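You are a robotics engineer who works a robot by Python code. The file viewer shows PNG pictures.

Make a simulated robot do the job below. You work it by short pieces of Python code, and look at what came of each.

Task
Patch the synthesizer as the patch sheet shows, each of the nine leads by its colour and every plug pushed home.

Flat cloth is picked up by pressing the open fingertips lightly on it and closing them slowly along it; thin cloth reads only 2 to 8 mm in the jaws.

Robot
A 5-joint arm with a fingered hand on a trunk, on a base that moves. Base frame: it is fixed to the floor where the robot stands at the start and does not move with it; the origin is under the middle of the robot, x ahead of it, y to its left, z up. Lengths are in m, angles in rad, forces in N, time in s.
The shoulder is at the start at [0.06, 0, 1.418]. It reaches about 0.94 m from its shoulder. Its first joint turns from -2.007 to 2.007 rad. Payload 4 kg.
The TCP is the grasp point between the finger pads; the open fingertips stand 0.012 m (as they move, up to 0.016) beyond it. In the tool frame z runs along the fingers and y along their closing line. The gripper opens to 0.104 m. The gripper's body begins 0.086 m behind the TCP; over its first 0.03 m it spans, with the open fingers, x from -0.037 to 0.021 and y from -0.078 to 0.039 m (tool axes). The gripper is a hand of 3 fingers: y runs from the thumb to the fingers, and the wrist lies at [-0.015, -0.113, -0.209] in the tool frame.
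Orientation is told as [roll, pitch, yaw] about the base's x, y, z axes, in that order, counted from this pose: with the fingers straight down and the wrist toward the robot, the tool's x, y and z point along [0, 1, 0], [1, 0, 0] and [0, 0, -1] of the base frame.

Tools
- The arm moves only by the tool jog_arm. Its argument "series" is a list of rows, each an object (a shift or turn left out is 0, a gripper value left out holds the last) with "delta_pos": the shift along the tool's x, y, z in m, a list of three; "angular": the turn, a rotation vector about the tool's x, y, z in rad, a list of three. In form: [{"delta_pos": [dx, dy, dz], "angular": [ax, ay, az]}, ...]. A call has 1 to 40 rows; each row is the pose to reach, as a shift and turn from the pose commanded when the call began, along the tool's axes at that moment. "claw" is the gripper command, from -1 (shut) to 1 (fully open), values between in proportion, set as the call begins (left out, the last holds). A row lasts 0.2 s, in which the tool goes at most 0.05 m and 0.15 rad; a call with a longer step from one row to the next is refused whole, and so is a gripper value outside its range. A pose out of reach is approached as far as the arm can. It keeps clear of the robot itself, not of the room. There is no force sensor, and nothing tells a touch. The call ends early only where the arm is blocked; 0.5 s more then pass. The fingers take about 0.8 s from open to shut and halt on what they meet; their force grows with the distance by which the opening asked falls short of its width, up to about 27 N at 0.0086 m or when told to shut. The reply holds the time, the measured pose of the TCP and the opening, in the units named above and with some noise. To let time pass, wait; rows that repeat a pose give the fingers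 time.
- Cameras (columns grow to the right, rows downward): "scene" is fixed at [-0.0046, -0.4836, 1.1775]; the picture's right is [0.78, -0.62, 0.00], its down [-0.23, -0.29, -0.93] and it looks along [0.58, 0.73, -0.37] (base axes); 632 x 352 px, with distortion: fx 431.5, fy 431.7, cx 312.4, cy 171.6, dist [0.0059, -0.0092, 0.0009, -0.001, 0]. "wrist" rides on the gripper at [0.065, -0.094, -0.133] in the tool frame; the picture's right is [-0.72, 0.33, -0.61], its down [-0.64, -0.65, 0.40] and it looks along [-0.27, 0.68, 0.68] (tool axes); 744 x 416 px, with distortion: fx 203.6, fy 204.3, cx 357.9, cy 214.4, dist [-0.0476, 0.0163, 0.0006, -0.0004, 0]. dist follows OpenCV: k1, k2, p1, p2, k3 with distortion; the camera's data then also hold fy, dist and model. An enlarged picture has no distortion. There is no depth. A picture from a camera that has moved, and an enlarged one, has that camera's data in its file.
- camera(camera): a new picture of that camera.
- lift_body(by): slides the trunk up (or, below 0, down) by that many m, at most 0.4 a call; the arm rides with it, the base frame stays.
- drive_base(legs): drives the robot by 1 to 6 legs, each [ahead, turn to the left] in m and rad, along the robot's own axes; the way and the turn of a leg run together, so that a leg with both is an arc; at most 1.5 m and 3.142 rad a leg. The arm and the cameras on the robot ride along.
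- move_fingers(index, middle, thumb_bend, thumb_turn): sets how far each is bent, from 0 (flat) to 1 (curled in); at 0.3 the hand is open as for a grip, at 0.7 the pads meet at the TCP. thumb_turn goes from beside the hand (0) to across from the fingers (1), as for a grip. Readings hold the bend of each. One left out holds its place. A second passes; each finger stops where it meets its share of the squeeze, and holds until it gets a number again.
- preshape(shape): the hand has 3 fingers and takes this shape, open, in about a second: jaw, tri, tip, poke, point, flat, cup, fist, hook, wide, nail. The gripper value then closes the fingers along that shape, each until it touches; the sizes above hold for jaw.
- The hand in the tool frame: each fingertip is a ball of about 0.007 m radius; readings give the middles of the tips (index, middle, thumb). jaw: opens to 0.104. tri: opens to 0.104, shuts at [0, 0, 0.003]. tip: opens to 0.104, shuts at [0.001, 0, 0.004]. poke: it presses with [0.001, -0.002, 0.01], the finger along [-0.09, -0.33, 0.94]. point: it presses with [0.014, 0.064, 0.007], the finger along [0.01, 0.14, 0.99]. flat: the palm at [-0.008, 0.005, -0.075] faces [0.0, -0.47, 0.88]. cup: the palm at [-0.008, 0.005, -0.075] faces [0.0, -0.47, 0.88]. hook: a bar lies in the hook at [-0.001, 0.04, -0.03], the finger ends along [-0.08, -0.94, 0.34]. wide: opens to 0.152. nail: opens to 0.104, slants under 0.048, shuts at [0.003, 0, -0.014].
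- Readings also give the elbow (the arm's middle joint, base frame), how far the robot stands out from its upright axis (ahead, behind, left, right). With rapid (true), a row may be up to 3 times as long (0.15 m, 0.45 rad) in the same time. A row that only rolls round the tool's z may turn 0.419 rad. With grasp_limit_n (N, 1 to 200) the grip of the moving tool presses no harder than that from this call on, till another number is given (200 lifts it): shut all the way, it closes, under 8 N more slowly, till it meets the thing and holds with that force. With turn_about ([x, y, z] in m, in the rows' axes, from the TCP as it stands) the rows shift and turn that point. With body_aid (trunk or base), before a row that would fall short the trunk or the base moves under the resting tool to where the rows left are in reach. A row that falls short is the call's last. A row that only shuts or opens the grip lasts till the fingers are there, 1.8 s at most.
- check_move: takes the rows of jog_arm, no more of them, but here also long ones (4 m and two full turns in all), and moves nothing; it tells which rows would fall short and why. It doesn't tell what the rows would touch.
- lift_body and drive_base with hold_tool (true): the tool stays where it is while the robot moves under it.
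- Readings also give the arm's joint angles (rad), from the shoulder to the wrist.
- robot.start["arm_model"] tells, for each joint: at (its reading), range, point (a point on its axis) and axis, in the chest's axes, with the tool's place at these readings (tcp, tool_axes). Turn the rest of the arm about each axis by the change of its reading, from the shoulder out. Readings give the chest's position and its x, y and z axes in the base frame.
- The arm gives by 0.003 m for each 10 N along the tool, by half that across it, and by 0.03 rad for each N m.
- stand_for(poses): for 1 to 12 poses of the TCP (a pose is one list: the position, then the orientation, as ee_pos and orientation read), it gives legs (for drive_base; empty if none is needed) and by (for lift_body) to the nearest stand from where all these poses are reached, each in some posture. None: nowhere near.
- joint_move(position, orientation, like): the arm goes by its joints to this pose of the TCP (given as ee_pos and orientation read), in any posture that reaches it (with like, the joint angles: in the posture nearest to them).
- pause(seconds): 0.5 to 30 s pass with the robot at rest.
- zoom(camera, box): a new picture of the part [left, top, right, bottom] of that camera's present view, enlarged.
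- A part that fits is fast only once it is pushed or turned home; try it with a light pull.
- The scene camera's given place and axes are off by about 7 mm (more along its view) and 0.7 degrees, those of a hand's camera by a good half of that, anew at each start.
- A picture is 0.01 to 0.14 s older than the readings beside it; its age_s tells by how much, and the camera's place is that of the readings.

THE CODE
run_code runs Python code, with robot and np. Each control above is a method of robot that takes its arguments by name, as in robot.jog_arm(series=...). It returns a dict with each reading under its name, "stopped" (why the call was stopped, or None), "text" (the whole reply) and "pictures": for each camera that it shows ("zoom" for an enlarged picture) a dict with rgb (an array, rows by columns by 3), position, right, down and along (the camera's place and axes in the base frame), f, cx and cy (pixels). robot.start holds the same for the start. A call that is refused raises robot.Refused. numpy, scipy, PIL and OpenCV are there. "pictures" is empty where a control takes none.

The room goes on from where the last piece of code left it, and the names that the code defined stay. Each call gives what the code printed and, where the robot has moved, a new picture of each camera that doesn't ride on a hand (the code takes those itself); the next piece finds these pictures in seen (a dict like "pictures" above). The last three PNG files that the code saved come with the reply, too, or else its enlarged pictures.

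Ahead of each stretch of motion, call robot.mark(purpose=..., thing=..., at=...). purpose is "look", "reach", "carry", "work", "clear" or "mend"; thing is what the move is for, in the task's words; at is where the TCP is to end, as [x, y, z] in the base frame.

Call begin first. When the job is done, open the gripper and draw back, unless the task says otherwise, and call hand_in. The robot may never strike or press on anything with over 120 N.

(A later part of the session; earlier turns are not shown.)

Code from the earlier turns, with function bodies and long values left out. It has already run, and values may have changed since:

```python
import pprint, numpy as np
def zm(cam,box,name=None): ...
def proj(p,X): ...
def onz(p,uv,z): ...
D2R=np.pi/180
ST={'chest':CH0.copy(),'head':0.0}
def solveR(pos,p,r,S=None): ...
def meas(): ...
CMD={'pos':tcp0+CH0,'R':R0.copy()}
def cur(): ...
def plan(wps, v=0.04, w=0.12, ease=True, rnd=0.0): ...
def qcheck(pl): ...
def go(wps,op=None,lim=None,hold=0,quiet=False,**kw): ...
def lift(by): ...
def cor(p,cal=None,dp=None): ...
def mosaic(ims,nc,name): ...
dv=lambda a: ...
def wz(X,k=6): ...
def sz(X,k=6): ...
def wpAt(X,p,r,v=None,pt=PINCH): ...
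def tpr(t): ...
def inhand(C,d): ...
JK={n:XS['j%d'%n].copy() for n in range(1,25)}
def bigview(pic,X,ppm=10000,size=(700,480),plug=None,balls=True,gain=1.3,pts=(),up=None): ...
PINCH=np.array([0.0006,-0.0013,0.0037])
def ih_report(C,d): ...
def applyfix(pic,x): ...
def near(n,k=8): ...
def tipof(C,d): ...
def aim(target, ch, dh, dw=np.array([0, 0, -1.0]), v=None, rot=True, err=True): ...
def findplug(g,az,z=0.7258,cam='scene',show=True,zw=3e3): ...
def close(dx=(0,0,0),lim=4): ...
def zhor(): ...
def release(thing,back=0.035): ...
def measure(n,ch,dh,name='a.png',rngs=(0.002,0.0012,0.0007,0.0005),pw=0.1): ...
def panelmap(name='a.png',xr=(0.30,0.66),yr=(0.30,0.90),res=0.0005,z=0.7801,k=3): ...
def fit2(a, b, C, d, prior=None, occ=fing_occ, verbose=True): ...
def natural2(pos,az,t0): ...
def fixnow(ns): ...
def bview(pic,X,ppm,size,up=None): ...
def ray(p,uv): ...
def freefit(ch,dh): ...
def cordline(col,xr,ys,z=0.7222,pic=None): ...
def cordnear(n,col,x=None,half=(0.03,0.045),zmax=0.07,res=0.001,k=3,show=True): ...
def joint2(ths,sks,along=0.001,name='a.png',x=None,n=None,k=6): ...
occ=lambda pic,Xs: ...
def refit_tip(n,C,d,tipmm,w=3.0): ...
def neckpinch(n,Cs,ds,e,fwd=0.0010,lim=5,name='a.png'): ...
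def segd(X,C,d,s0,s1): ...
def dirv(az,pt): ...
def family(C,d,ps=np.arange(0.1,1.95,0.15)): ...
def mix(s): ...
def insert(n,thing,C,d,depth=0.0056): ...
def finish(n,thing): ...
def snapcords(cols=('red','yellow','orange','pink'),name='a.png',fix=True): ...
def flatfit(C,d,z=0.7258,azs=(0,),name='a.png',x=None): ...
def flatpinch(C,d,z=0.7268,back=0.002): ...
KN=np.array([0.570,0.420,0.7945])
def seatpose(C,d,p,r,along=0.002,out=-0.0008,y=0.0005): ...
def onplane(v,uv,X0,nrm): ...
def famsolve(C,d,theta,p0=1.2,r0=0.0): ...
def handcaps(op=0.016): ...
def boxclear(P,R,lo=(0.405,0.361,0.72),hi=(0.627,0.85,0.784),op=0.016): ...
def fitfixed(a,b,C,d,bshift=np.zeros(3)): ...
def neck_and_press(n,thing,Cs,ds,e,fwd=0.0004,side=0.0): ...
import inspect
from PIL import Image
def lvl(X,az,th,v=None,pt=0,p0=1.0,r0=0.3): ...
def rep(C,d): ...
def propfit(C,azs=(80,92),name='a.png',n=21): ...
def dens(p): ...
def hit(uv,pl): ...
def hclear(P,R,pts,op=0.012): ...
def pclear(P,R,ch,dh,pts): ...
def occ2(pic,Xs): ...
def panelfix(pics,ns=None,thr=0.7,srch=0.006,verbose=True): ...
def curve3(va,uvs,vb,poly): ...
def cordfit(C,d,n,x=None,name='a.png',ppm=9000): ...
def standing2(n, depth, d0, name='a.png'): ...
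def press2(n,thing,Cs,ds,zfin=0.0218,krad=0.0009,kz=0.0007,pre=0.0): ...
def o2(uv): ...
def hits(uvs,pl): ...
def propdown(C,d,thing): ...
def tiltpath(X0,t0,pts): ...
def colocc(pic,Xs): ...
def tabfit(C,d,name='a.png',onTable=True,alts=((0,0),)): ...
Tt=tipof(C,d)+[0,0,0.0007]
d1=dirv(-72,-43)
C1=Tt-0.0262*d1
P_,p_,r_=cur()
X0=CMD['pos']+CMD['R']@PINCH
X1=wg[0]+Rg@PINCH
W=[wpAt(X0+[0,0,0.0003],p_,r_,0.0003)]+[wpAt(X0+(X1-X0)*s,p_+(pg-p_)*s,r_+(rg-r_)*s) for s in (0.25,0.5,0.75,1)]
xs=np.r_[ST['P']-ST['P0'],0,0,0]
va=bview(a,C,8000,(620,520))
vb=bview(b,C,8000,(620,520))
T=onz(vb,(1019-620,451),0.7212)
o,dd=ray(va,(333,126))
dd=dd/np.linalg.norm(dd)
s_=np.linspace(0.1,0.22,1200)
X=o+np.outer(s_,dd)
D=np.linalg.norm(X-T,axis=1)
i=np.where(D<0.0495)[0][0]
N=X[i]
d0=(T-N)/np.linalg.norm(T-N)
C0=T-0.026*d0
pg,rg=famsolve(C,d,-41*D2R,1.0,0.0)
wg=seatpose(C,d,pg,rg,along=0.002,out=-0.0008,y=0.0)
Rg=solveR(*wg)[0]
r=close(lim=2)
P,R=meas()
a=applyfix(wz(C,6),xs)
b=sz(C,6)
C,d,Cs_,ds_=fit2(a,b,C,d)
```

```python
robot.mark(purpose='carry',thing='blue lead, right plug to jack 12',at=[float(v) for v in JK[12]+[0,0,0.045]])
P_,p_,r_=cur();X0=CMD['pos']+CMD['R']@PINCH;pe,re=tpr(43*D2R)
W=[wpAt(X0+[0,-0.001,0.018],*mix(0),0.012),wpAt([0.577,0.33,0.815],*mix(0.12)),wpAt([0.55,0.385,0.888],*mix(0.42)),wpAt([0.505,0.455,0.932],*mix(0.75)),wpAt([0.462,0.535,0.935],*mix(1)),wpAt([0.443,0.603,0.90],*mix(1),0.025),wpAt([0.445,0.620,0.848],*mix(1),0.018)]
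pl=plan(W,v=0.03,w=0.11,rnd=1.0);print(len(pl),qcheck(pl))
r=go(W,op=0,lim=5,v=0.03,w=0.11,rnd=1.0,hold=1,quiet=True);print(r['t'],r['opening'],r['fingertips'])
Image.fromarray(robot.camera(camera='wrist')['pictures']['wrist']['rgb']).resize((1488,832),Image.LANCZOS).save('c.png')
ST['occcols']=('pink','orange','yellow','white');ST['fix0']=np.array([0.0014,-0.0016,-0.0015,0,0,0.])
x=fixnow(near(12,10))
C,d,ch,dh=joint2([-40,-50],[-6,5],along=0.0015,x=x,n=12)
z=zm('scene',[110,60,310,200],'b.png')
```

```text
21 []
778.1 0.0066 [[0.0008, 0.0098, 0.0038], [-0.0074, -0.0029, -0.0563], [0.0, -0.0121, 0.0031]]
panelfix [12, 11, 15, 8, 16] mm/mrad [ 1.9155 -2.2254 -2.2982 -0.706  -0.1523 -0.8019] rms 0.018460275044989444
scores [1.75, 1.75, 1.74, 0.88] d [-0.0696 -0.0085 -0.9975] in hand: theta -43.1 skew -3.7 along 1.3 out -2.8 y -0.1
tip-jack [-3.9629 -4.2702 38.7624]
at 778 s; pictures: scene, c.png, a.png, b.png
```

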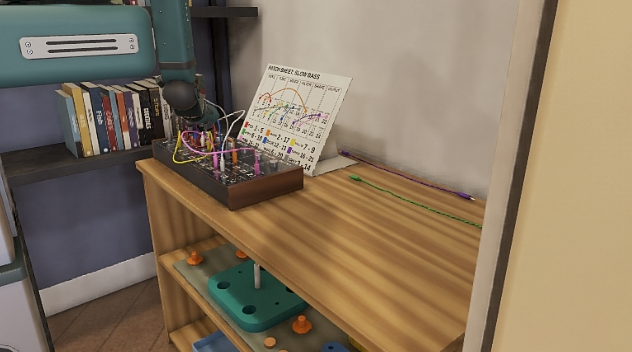

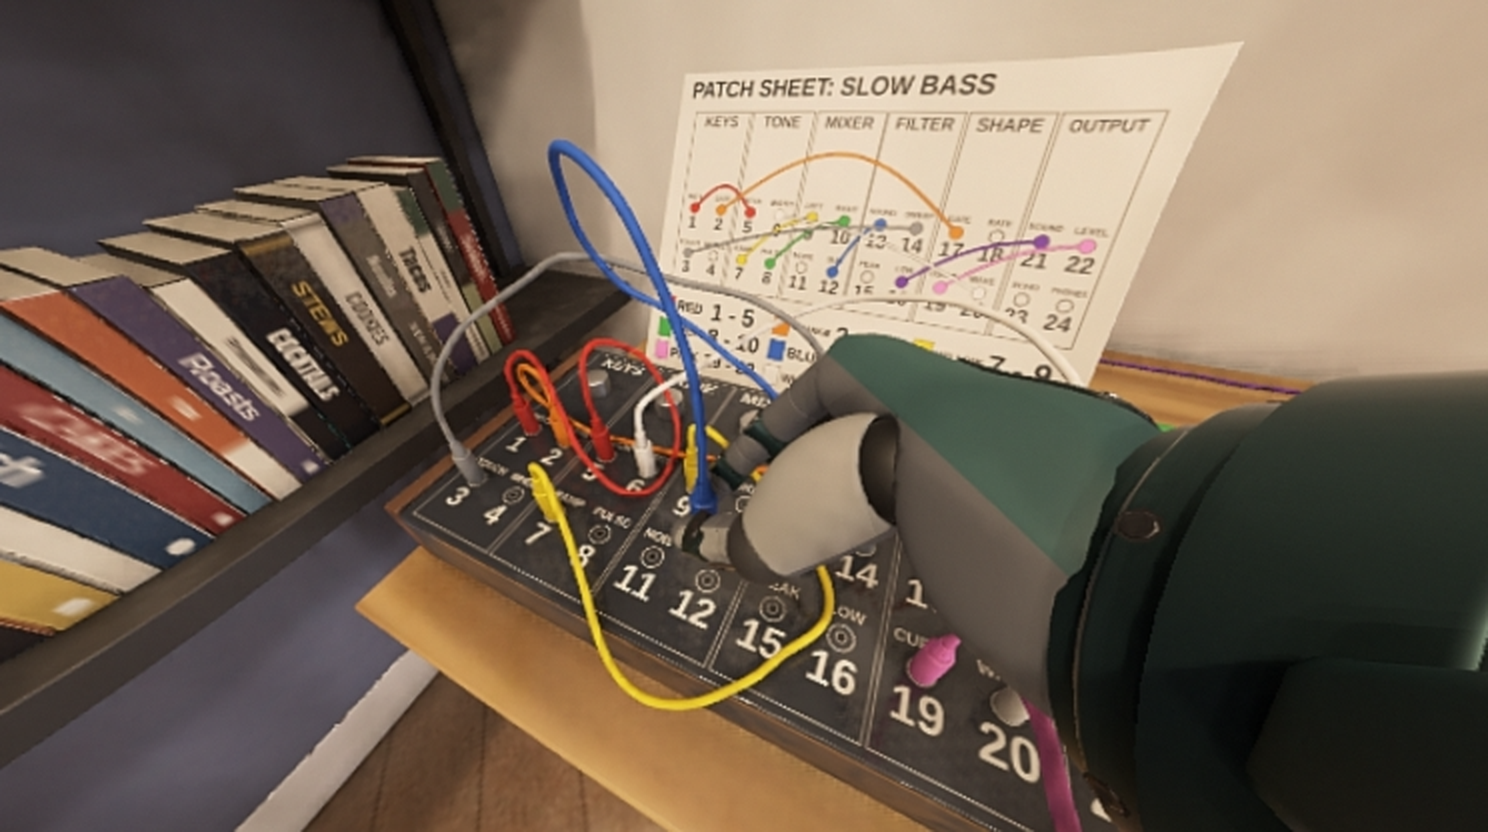

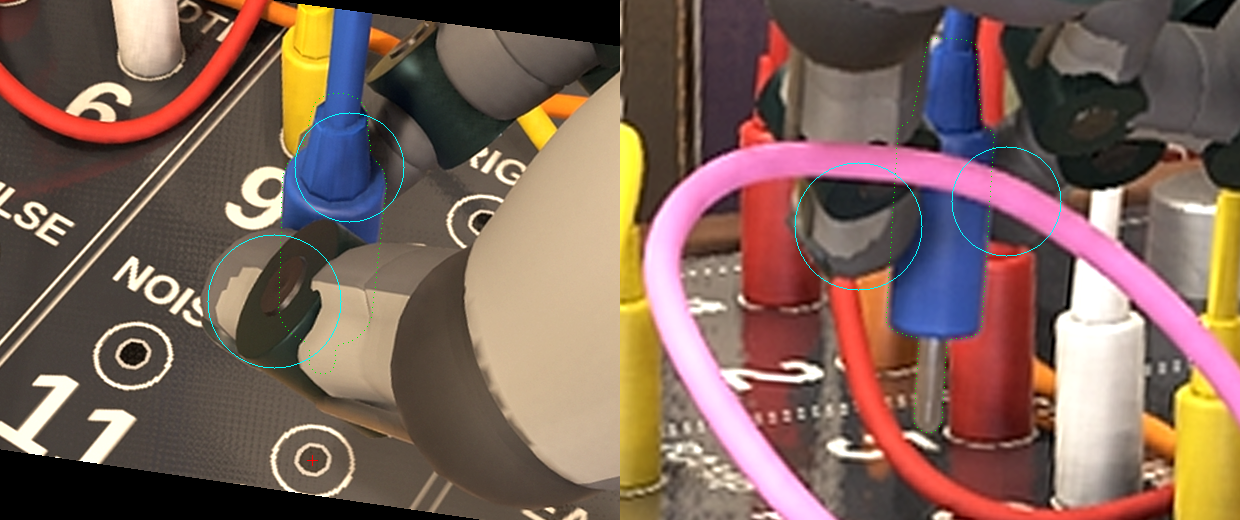

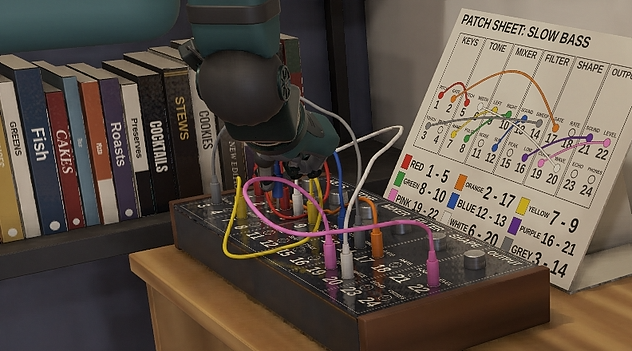

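```python
print(cur(), ST['r']['t'])
r=go([aim(JK[12]+[0,0,0.013],ch,dh,v=0.014),aim(JK[12]+[0,0,0.003],ch,dh,v=0.007)],w=0.08,hold=1,quiet=True);print(r['t'],r['opening'],r['fingertips'])
C,d,ch,dh=measure(12,ch,dh)
```

```text
(array([0.4456, 0.6175, 0.8508]), np.float64(0.6237203759732095), np.float64(0.9977337443917641)) 778.1
779.5 0.0066 [[0.0008, 0.0098, 0.0038], [-0.0074, -0.0029, -0.0563], [0.0, -0.0121, 0.0031]]
panelfix [11, 15, 8, 16] mm/mrad [ 2.6161 -2.7117 -3.3294 -2.3296 -0.2165  1.4952] rms 0.04548686642288833
cands [(1.68, [0.1, 0.9, 3.1]), (1.6, [-0.5, -0.4, 3.1]), (1.6, [-0.6, -0.4, 3.1]), (1.6, [-0.5, -0.4, 3.1]), (1.6, [-0.5, -0.4, 3.1])]
tip-jack mm [0.1111 0.9042 3.1367] d [ 0.0017  0.0379 -0.9993] score 0.85 0.83 true-cmd [ 1.7845 -1.4127 -1.7077]
in hand: theta -41.0 skew -3.3 along 1.6 out -2.6 y 0.0
at 780 s; pictures: scene, a.png
```

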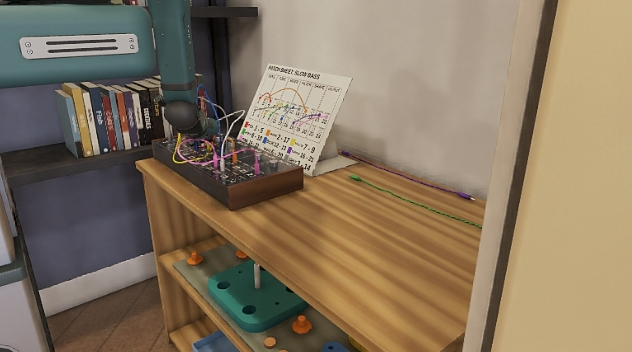

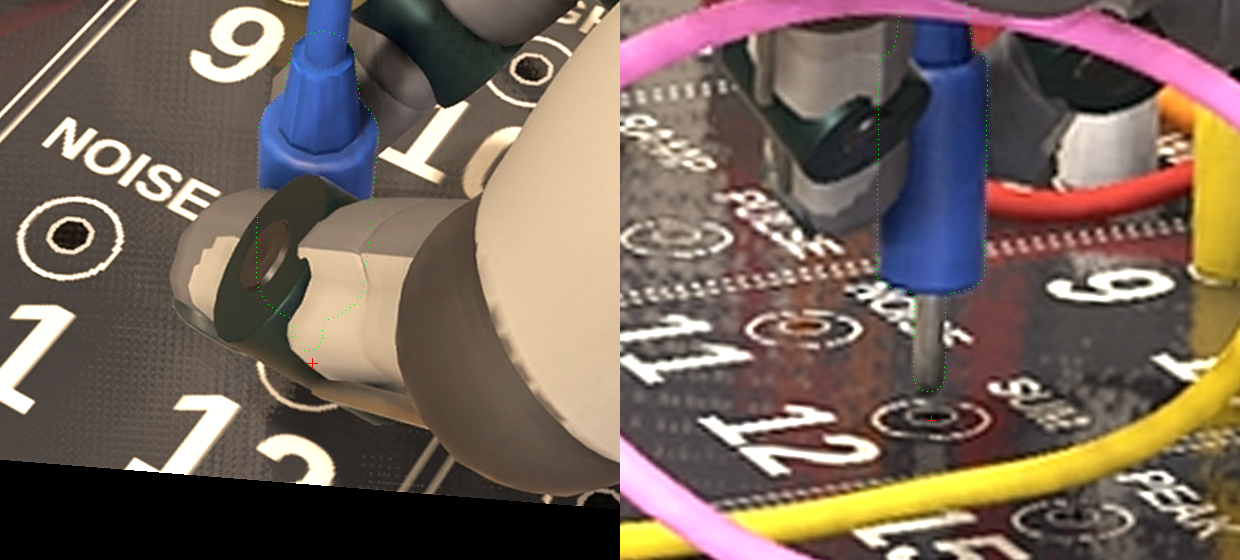

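```python
C,d,ch,dh=refit_tip(12,C,d,[-0.15,0.3,3.1],w=2.0)
Cs,ds,e=insert(12,'blue lead, right plug',C,d)
```

```text
[-0.318   0.1053  3.0751] [-0.0109  0.0159 -0.9998] 0.8074066967441806 0.8213920620754737
in hand: theta -42.1 skew -4.2 along 1.7 out -2.7 y -0.1
t 780.7 stopped None open 0.0066 bend [0.66, 0.99, 0.67, 1.0] chest [0.0429, 0.1537, 1.2821]
 cmd [0.4479 0.6214 0.8065] meas [0.4481 0.6202 0.809 ] err mm [ 0.2338 -1.2651  2.4541] rot mrad [ 3.4438  4.7559 -4.8513] ee-meas [-0.1923  1.4366 -1.0592]
 tips [[0.0008, 0.0098, 0.0038], [-0.0074, -0.0029, -0.0563], [0.001, -0.0128, 0.0031]]
panelfix [11, 8, 16] mm/mrad [ 1.3495 -0.0834 -2.5246  0.1094 -0.0008  0.1148] rms 0.008858866538164789
cands [(1.64, [-0.01, 0.0]), (1.62, [-0.011, 0.003]), (1.62, [-0.011, 0.003]), (1.62, [-0.011, 0.003]), (1.62, [-0.011, 0.002]), (1.06, [-0.049, -0.089]), (1.02, [0.037, 0.105])]
gap mm 10.1 lean [-0.0097  0.0003 -1.    ] C-jack [ 0.1684  0.0685 22.8096]
in hand: theta -43.1 skew -4.3 along 1.2 out -2.3 y 0.1
panelfix [11, 8, 16] mm/mrad [ 0.3744 -2.5774 -2.7178 -0.4468  0.1506  0.3185] rms 0.005371885668984179
cands [(1.67, [-0.057, 0.09]), (1.1, [-0.171, -0.164]), (1.1, [-0.17, -0.163]), (1.07, [-0.12, -0.054]), (1.02, [-0.03, 0.155]), (0.59, [-0.049, -0.241]), (0.38, [0.139, 0.294])]
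gap mm 9.9 lean [-0.057   0.0897 -0.9943] C-jack [ 1.6127 -2.1588 22.4795]
neck err: fwd -3.9 side 2.3 up 0.6
at 783 s; pictures: scene, b.png, a.png
```

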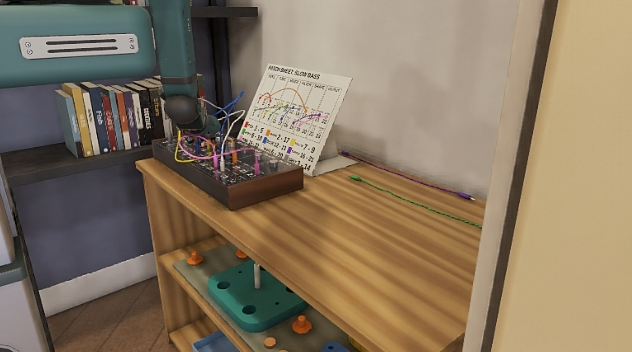

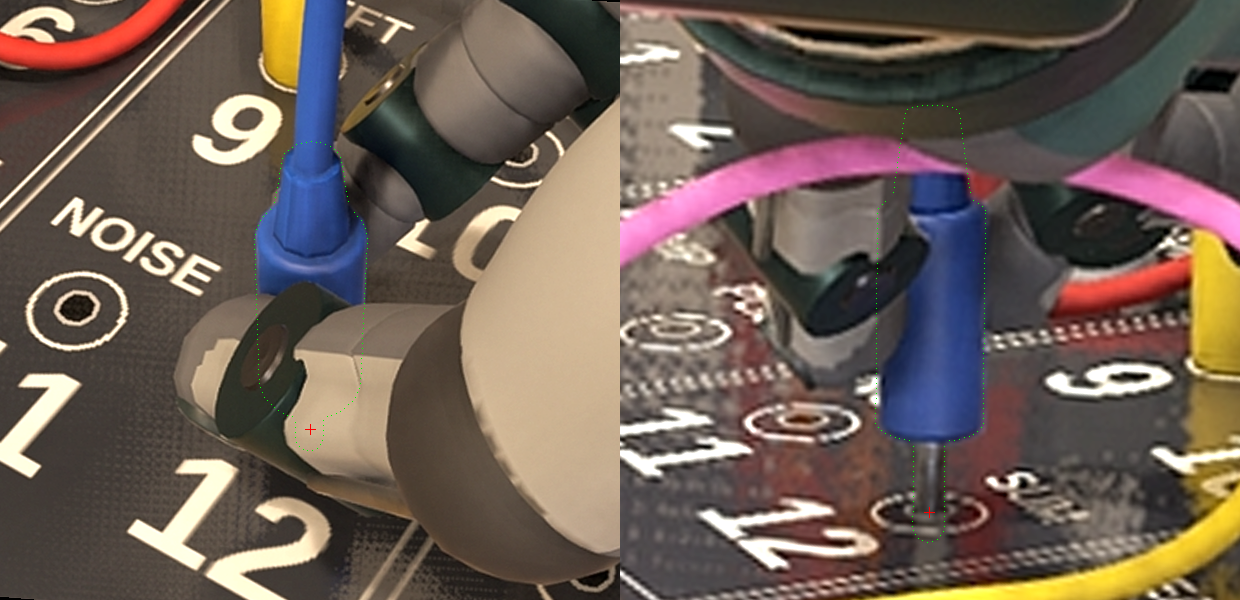

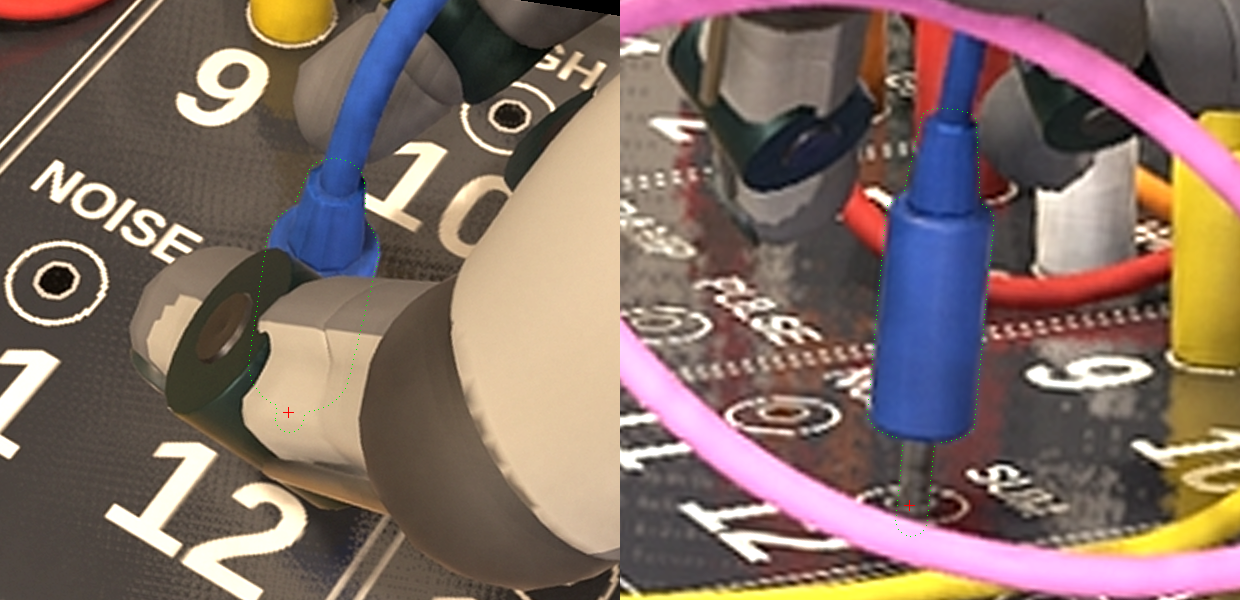

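```python
Cs,ds,e=neckpinch(12,Cs,ds,e+[0,0,0.0003]-0.0012*ST['R'][:,1],fwd=0.0004,name='b.png');ft=np.array(ST['r']['fingertips'])
if ft[0,1]-ft[2,1]>0.0156 and abs(e@zhor())<0.0018 and ds[2]<-0.985: press2(12,'blue lead, right plug',Cs,ds,pre=0.0004)
else: print('CHECK NECK')
```

```text
neck pinch 16.4 [[0.0014, 0.0067, 0.0038], [-0.009, -0.0032, -0.0512], [0.0, -0.0097, 0.0027]]
panelfix [11, 15, 8, 16] mm/mrad [ 1.2113 -1.5207 -1.6434  0.1252  0.0346 -0.8638] rms 0.01789384375804095
cands [(1.77, [-0.012, 0.107]), (1.77, [-0.012, 0.107]), (1.76, [-0.012, 0.107]), (1.76, [-0.012, 0.106]), (1.76, [-0.012, 0.106]), (1.76, [-0.012, 0.106]), (1.76, [-0.012, 0.107])]
gap mm 10.1 lean [-0.0125  0.1074 -0.9941] C-jack [ 0.6349 -2.7026 22.7556]
neck err: fwd -1.5 side -0.9 up -0.3
None [[0.0025, 0.0062, 0.0039], [-0.0097, -0.0018, -0.0588], [0.0024, -0.0093, 0.0029]]
pinch-jack [ 0.8384  1.4252 28.1205] true-cmd [ 1.8993 -0.208   4.4558] chest tilt 0.0007 0.0007
deflection 6.3 pinch height 28.1
pinch-jack [ 0.3089  0.5724 31.2409] true-cmd [ 1.3809 -1.0401 -2.6961] chest tilt 0.0 -0.0004
at 788 s; pictures: scene, b.png, a.png
```

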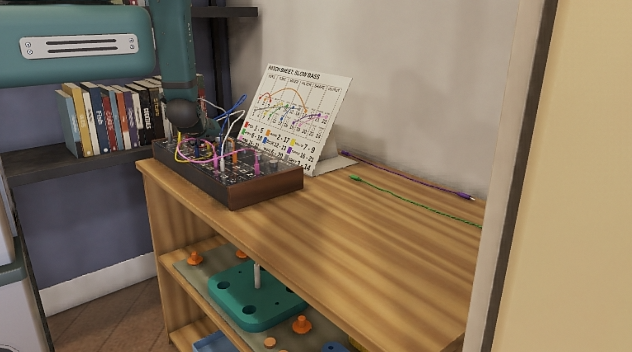

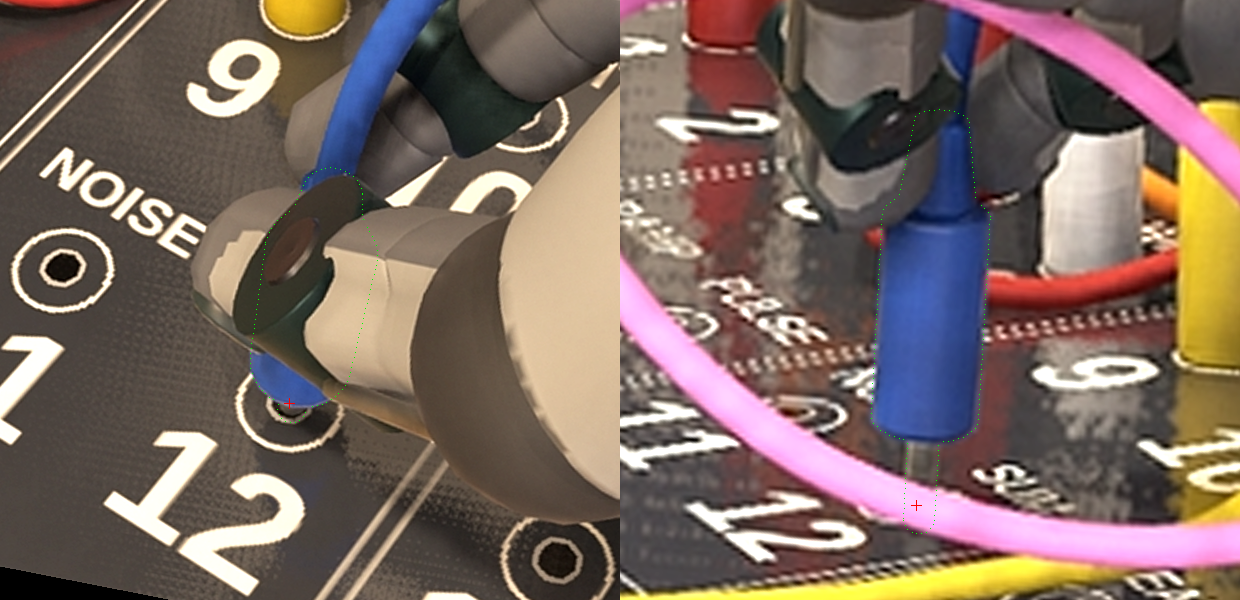

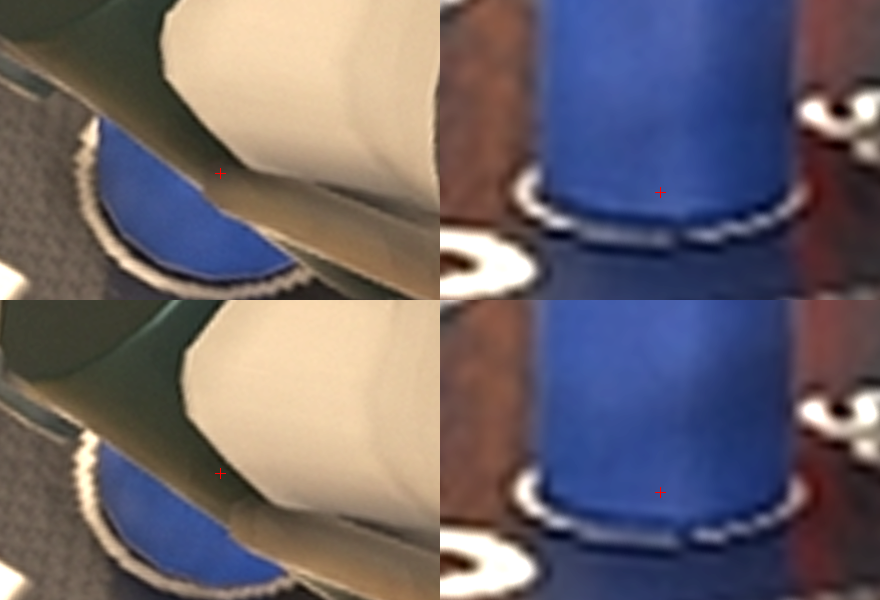

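```python
r=release('blue lead, right plug in jack 12',0.028)
Image.fromarray(robot.camera(camera='wrist')['pictures']['wrist']['rgb']).resize((1488,832),Image.LANCZOS).save('c.png')
z=zm('scene',[110,60,310,200],'b.png')
ST['occcols']=()
CN,dN,im=findplug([0.778,0.326],88);Image.fromarray(im).save('a.png')
```

```text
plug [0.7791 0.3274 0.7256] az 91.6 pitch -1.2 rel 77.0 D 0.699
at 790 s; pictures: scene, c.png, b.png, a.png
```

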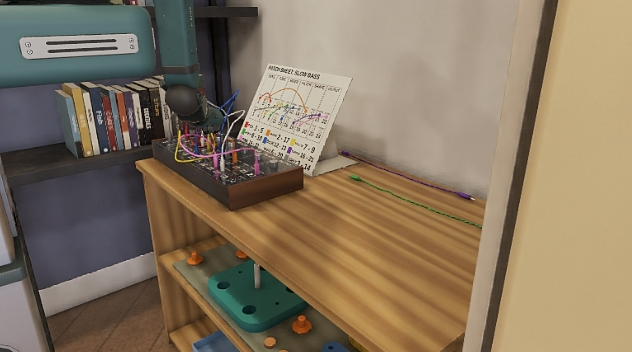

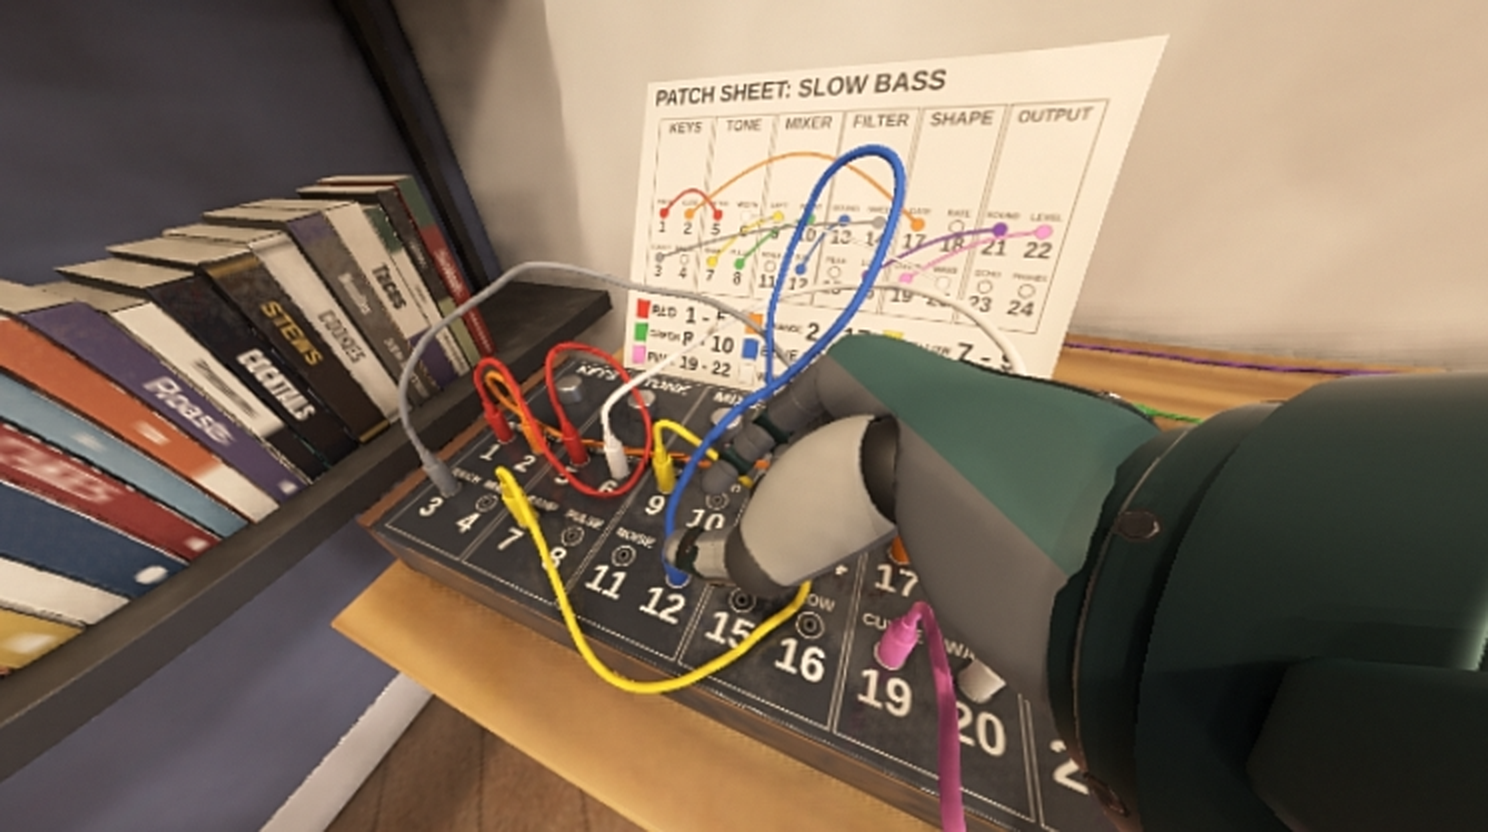

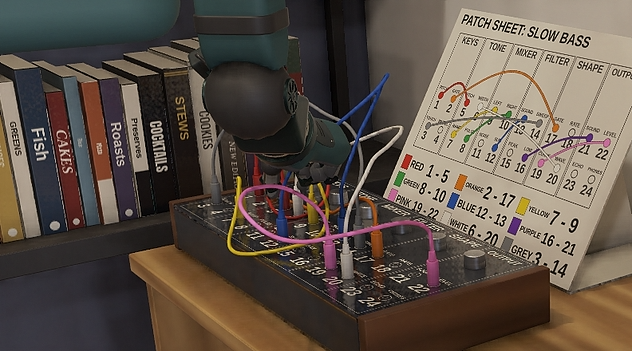

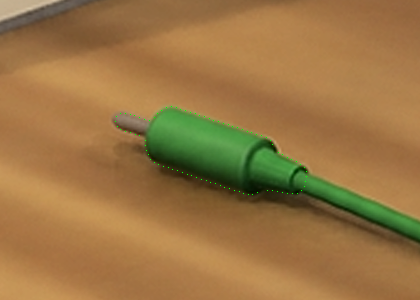

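```python
Xg=CN-0.002*dN;tN=natural2(Xg,np.arctan2(dN[1],dN[0]),0.2);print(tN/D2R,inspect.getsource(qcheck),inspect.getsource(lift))
w_=wpAt(np.r_[Xg[:2],0.7268],*tpr(tN));print(qcheck([(w_[0],solveR(*w_)[0],w_[1],w_[2])]))
robot.mark(purpose='reach',thing='green lead, left plug',at=[float(v) for v in Xg+[0,0,0.005]])
P_,p_,r_=cur()
W=[(P_+[-0.035,-0.012,0.035],p_,r_,0.03),wpAt([0.395,0.575,0.95],*tpr(30*D2R),0.04),wpAt([0.42,0.52,0.99],*tpr(14*D2R),0.04)]
r=go(W,w=0.12,rnd=1.0,op=0.018,quiet=True)
panelmap('a.png')
zs=cor(robot.zoom(camera='scene',box=[120,70,300,190])['pictures']['zoom']);cam=cor(robot.camera(camera='wrist')['pictures']['wrist'])['position'];Image.fromarray(zs['rgb']).resize((1264,702),Image.LANCZOS).save('b.png')
wfull=cor(robot.camera(camera='wrist')['pictures']['wrist']);Image.fromarray(wfull['rgb']).resize((1488,832),Image.LANCZOS).save('c.png')
snapcords(('blue','yellow'),'d.png')
```

```text
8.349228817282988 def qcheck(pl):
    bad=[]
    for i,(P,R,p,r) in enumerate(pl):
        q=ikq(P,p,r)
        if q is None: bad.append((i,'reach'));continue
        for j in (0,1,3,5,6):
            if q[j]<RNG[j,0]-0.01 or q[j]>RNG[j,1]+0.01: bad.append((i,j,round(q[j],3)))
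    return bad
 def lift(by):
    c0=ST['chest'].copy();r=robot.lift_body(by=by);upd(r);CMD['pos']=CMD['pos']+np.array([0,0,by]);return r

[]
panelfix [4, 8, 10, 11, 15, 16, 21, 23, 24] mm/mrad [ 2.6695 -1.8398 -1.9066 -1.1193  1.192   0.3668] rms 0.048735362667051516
at 792 s; pictures: scene, b.png, c.png, d.png
```

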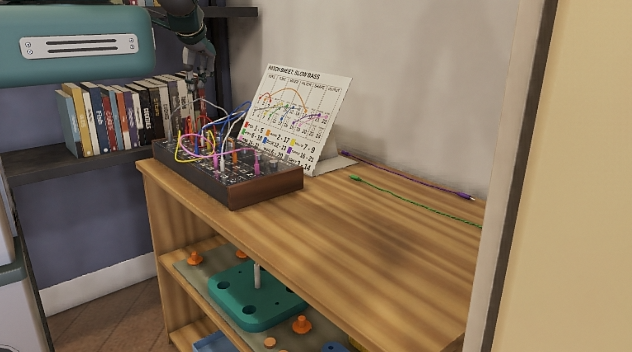

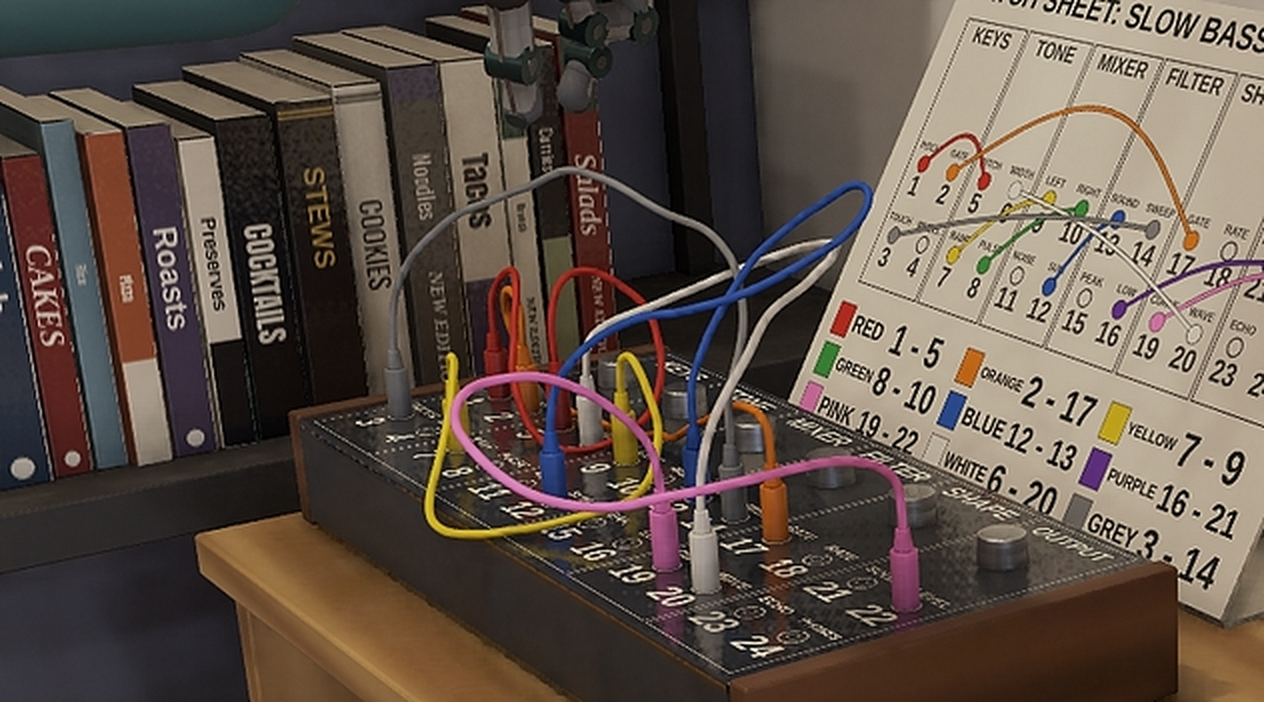

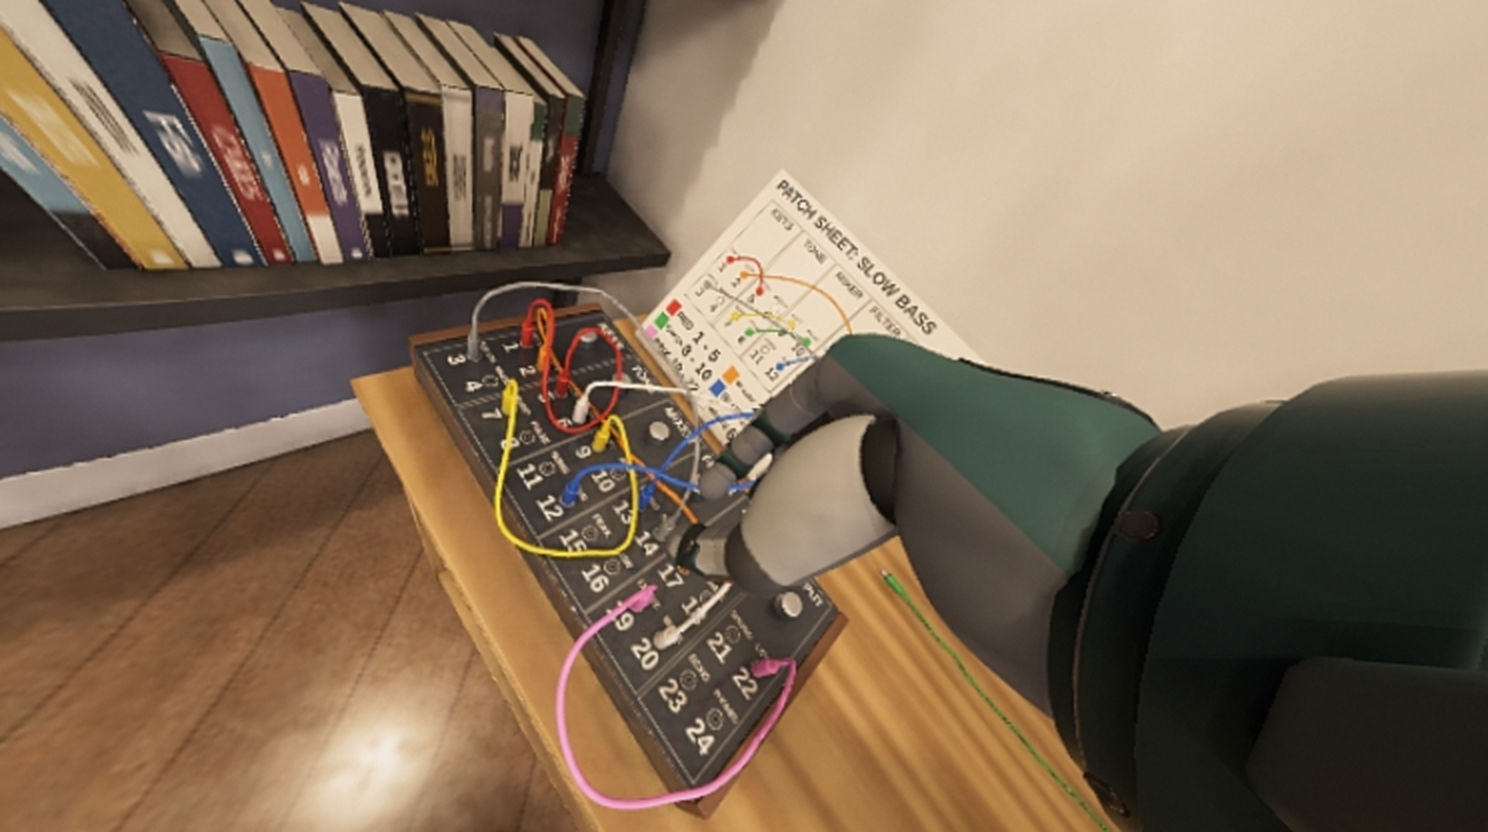

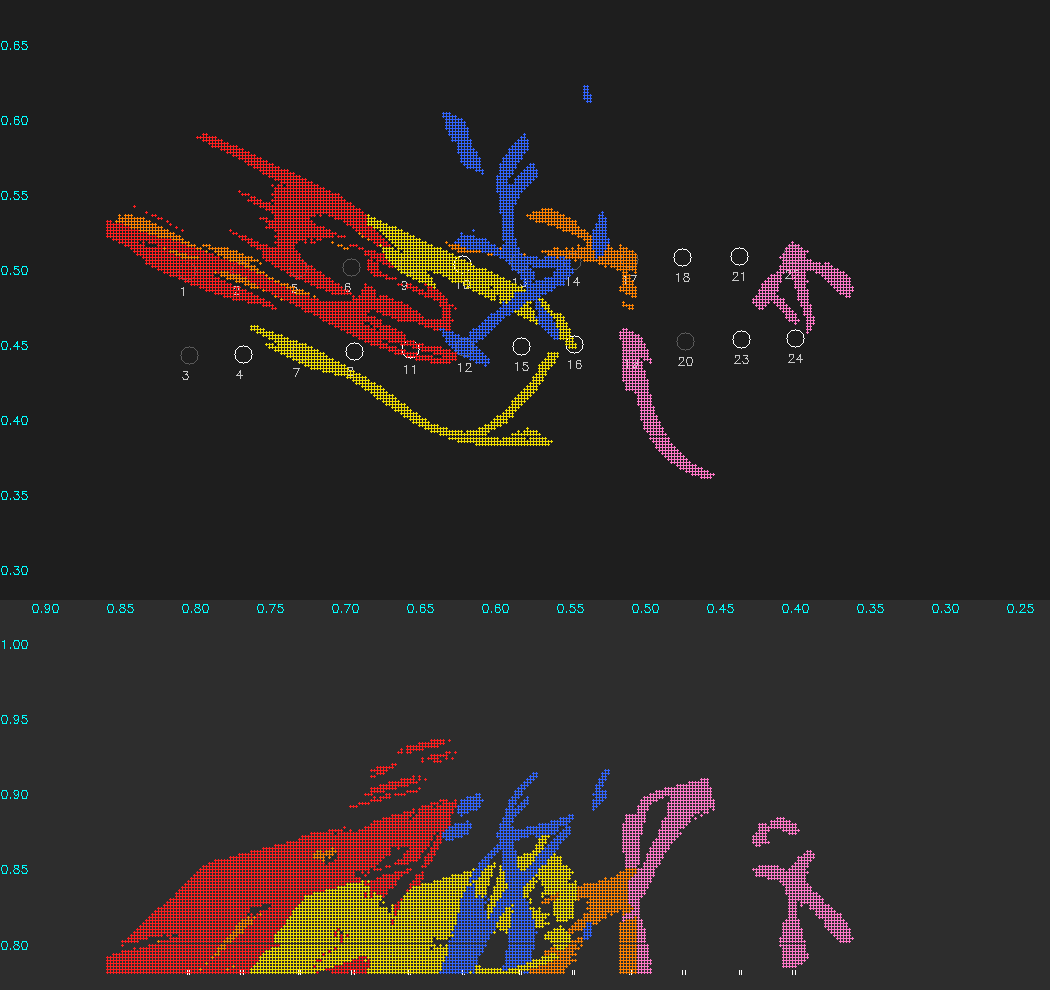

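```python
Xh=CN-0.002*dN;Xh[2]=0.745
W=[wpAt([0.51,0.39,0.97],*tpr(11*D2R),0.048),wpAt([0.72,0.315,0.86],*tpr(tN),0.048),wpAt(Xh+[-0.005,0,0.035],*tpr(tN),0.035),wpAt(Xh,*tpr(tN),0.016)]
r=go(W,op=0.018,lim=4,w=0.12,rnd=0.8,hold=1)
C,d=flatfit(CN,dN)
```

```text
t 795.7 stopped None open 0.02 bend [0.63, 0.93, 0.63, 1.0] chest [0.043, 0.1544, 1.2806]
 cmd [0.7795 0.3249 0.7488] meas [0.7793 0.3256 0.7484] err mm [-0.1662  0.7498 -0.3936] rot mrad [-0.5003  1.0527  1.1287] ee-meas [-0.8464  0.1728 -0.766 ]
 tips [[-0.0002, 0.0157, 0.004], [-0.0089, -0.0041, -0.0473], [0.0001, -0.0163, 0.003]]
flat 0.93 [0.7808 0.3285 0.7258] az 93.6 in hand: theta 81.6 skew -1.9 along 1.6 out 19.0 y 2.9
at 796 s; pictures: scene, a.png
```

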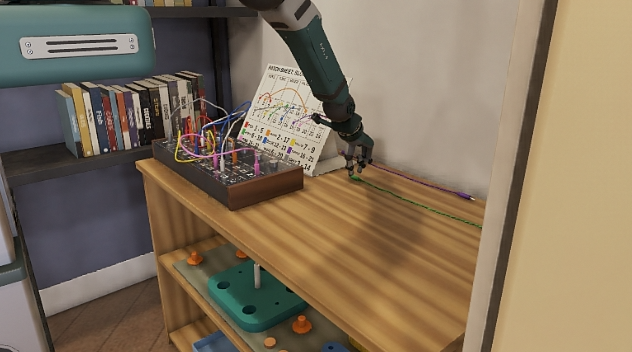

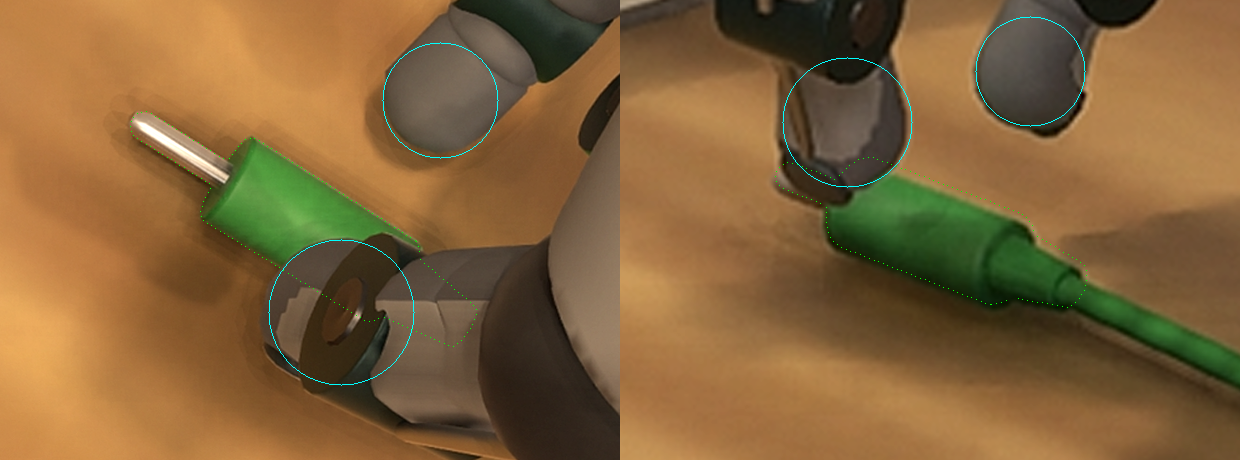

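```python
t=flatpinch(C,d,z=0.7275)
C,d=flatfit(C,d,name='b.png');ft=np.array(ST['r']['fingertips']);assert ft[0,1]-ft[2,1]>0.0195
ch,dh=inhand(C,d);th=np.arctan2(dh[0],dh[2]);assert np.linalg.norm(ch-PINCH)<0.0048
Ec=np.array([-0.0012,-0.0005,-0.0012]);X0=CMD['pos']+CMD['R']@PINCH
azk=82
Xk=KN+0.0235*dv(azk);Xk[2]=0.8065;Xk=Xk-Ec
W=[wpAt(X0+[0,0,0.012],*cur()[1:],0.007),lvl([0.765,0.325,0.765],98,th,0.018),lvl([0.68,0.297,0.79],110,th,0.025),lvl([0.585,0.29,0.80],110,th,0.025),lvl([0.552,0.33,0.815],96,th,0.022),lvl([0.560,0.39,0.822],83,th,0.025),lvl(Xk+[-0.002,-0.008,0.008],azk-3,th,0.02),lvl(Xk,azk,th,0.008)]
for w_ in W:
    R=solveR(*w_[:3])[0];print(np.round(w_[0],4),np.round(w_[1:3],2),'y',np.round(R[:,1],2),'cam',np.round(w_[0]+R@np.array([0.065,-0.094,-0.133]),3),boxclear(w_[0],R).min())
robot.mark(purpose='carry',thing='green lead, left plug propped for a steeper grip',at=[float(v) for v in W[-1][0]-[0,0,0.010]])
r=go(W,op=0,lim=2,w=0.08,rnd=0.8,hold=1,quiet=True);print(r['t'],r['opening'],r['fingertips'])
ST['occcols']=('pink','orange');ST['fix0']=np.array([0.0003,-0.0014,-0.0017,0,0,0.])
x=fixnow(near(21,8))
C,d,ch,dh=joint2([78,88],[0,-8],along=0.001,x=x);rep(C,d)
z=zm('scene',[220,110,460,280],'c.png')
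```

```text
t 798.4 stopped None open 0.0129 bend [0.66, 0.95, 0.66, 1.0] chest [0.0428, 0.1543, 1.2806]
 cmd [0.7814 0.3253 0.7317] meas [0.7805 0.3267 0.7306] err mm [-0.9176  1.3964 -1.057 ] rot mrad [ 3.6571  0.6138 -4.653 ] ee-meas [-0.6776  0.0806  1.291 ]
 tips [[0.0016, 0.0119, 0.0026], [-0.0085, -0.0035, -0.0503], [-0.0005, -0.0116, 0.002]]
flat 0.96 [0.7805 0.329  0.7258] az 93.7 in hand: theta 82.9 skew -0.5 along 1.2 out 1.2 y 1.4
[0.7804 0.3258 0.7438] [0.92 0.2 ] y [ 1.    0.06 -0.  ] cam [0.684 0.368 0.884] 118.1
[0.7621 0.3241 0.7674] [-0.05  0.07] y [0.56 0.07 0.83] cam [0.589 0.35  0.769] 62.7
[0.6837 0.2978 0.7898] [ 2.47 -0.  ] y [ 0.03  0.01 -1.  ] cam [0.796 0.39  0.888] 75.2
[0.5883 0.2907 0.7983] [2.88 0.05] y [-0.36 -0.13 -0.93] cam [0.727 0.392 0.832] 43.4
[0.5531 0.3296 0.8186] [1.11 0.28] y [ 0.98  0.1  -0.19] cam [0.484 0.371 0.974] 32.7
[0.5619 0.3893 0.8252] [1.38 0.61] y [ 0.88 -0.11 -0.46] cam [0.55  0.439 0.993] 23.3
[0.5745 0.4349 0.8188] [1.41 0.74] y [ 0.85 -0.17 -0.5 ] cam [0.573 0.484 0.987] 16.4
[0.5765 0.443  0.8108] [1.4 0.7] y [ 0.86 -0.12 -0.49] cam [0.57  0.492 0.979] 8.6
Traceback (most recent call last):
  File "code373", line 11, in <module>
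    r=go(W,op=0,lim=2,w=0.08,rnd=0.8,hold=1,quiet=True);print(r['t'],r['opening'],r['fingertips'])
  File "code11", line 49, in go
    if bad: raise Exception('joint limits %s'%bad)
            ^^^^^^^^^^^^^^^^^^^^^^^^^^^^^^^^^^^^^^
Exception: joint limits [(34, 'reach'), (35, 'reach'), (36, 'reach'), (37, 'reach'), (38, 'reach'), (39, 'reach'), (40, 'reach'), (41, 'reach'), (42, 'reach'), (43, 'reach'), (44, 'reach'), (45, 'reach'), (46, 'reach'), (47, 'reach'), (48, 'reach'), (49, 'reach'), (50, 'reach'), (51, 'reach'), (52, 'reach'), (53, 'reach'), (54, 'reach'), (55, 'reach'), (56, 'reach'), (57, 'reach'), (58, 'reach'), (59, 'reach'), (60, 'reach'), (61, 'reach')]
at 798 s; pictures: scene, b.png
```

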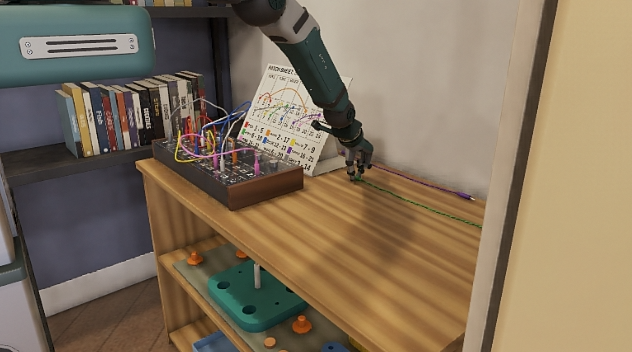

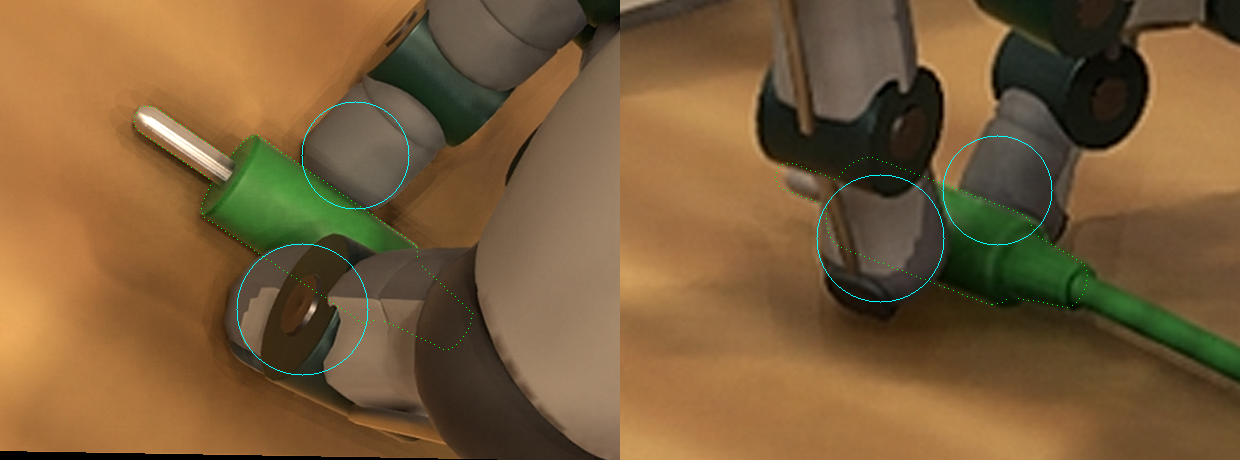

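```python
t8=7.5*D2R
W=[wpAt(X0+[0,0,0.012],*cur()[1:],0.007),wpAt([0.768,0.327,0.765],*tpr(t8),0.016),wpAt([0.68,0.305,0.79],*tpr(t8),0.022),wpAt([0.585,0.298,0.80],*tpr(t8),0.022),lvl([0.553,0.335,0.815],95,th,0.02),lvl([0.560,0.39,0.822],84,th,0.022),lvl(Xk+[-0.002,-0.008,0.008],azk-2,th,0.02),lvl(Xk,azk,th,0.008)]
for w_ in W:
    R=solveR(*w_[:3])[0];print(np.round(w_[0],4),np.round(w_[1:3],2),'pin',np.round(R@dh,2),boxclear(w_[0],R).min())
assert all(0.8<w_[1]<1.45 for w_ in W)
r=go(W,op=0,lim=2,w=0.08,rnd=0.8,hold=1,quiet=True);print(r['t'],r['opening'],r['fingertips'])
ST['occcols']=('pink','orange');ST['fix0']=np.array([0.0003,-0.0014,-0.0017,0,0,0.])
x=fixnow(near(21,8))
C,d,ch,dh=joint2([78,88],[0,-8],along=0.001,x=x);rep(C,d)
z=zm('scene',[220,110,460,280],'c.png')
```

```text
[0.7804 0.3258 0.7438] [0.92 0.2 ] pin [-0.07  1.   -0.  ] 118.1
[0.7683 0.3265 0.7688] [0.91 0.22] pin [-0.06  1.    0.01] 111.9
[0.6803 0.3045 0.7938] [0.91 0.22] pin [-0.06  1.    0.01] 59.9
[0.5853 0.2975 0.8038] [0.91 0.22] pin [-0.09  1.    0.01] 55.8
[0.5542 0.3346 0.8186] [1.16 0.3 ] pin [-0.09  1.    0.  ] 28.9
[0.5619 0.3893 0.8252] [1.37 0.59] pin [0.1 1.  0. ] 23.4
[0.5745 0.4349 0.8188] [1.41 0.72] pin [0.17 0.99 0.  ] 16.5
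[0.5765 0.443  0.8108] [1.4 0.7] pin [0.13 0.99 0.  ] 8.6
804.1 0.0107 [[0.0007, 0.0114, 0.0041], [-0.0098, -0.0034, -0.0512], [-0.0001, -0.0113, 0.0031]]
panelfix [21, 18, 23, 24] mm/mrad [-0.2092 -1.3084 -2.2572  0.2501 -0.5336  0.1538] rms 0.009019322112684493
scores [1.8, 1.79, 1.79, 0.98] d [0.1656 0.9803 0.1079] in hand: theta 88.9 skew -1.9 along 1.6 out 1.7 y 0.8
[0.5733 0.445  0.8048] az 80.4 pitch 6.2 neck end [0.5694 0.4217 0.8022] tip [0.5776 0.4706 0.8076]
at 804 s; pictures: scene, a.png, c.png
```

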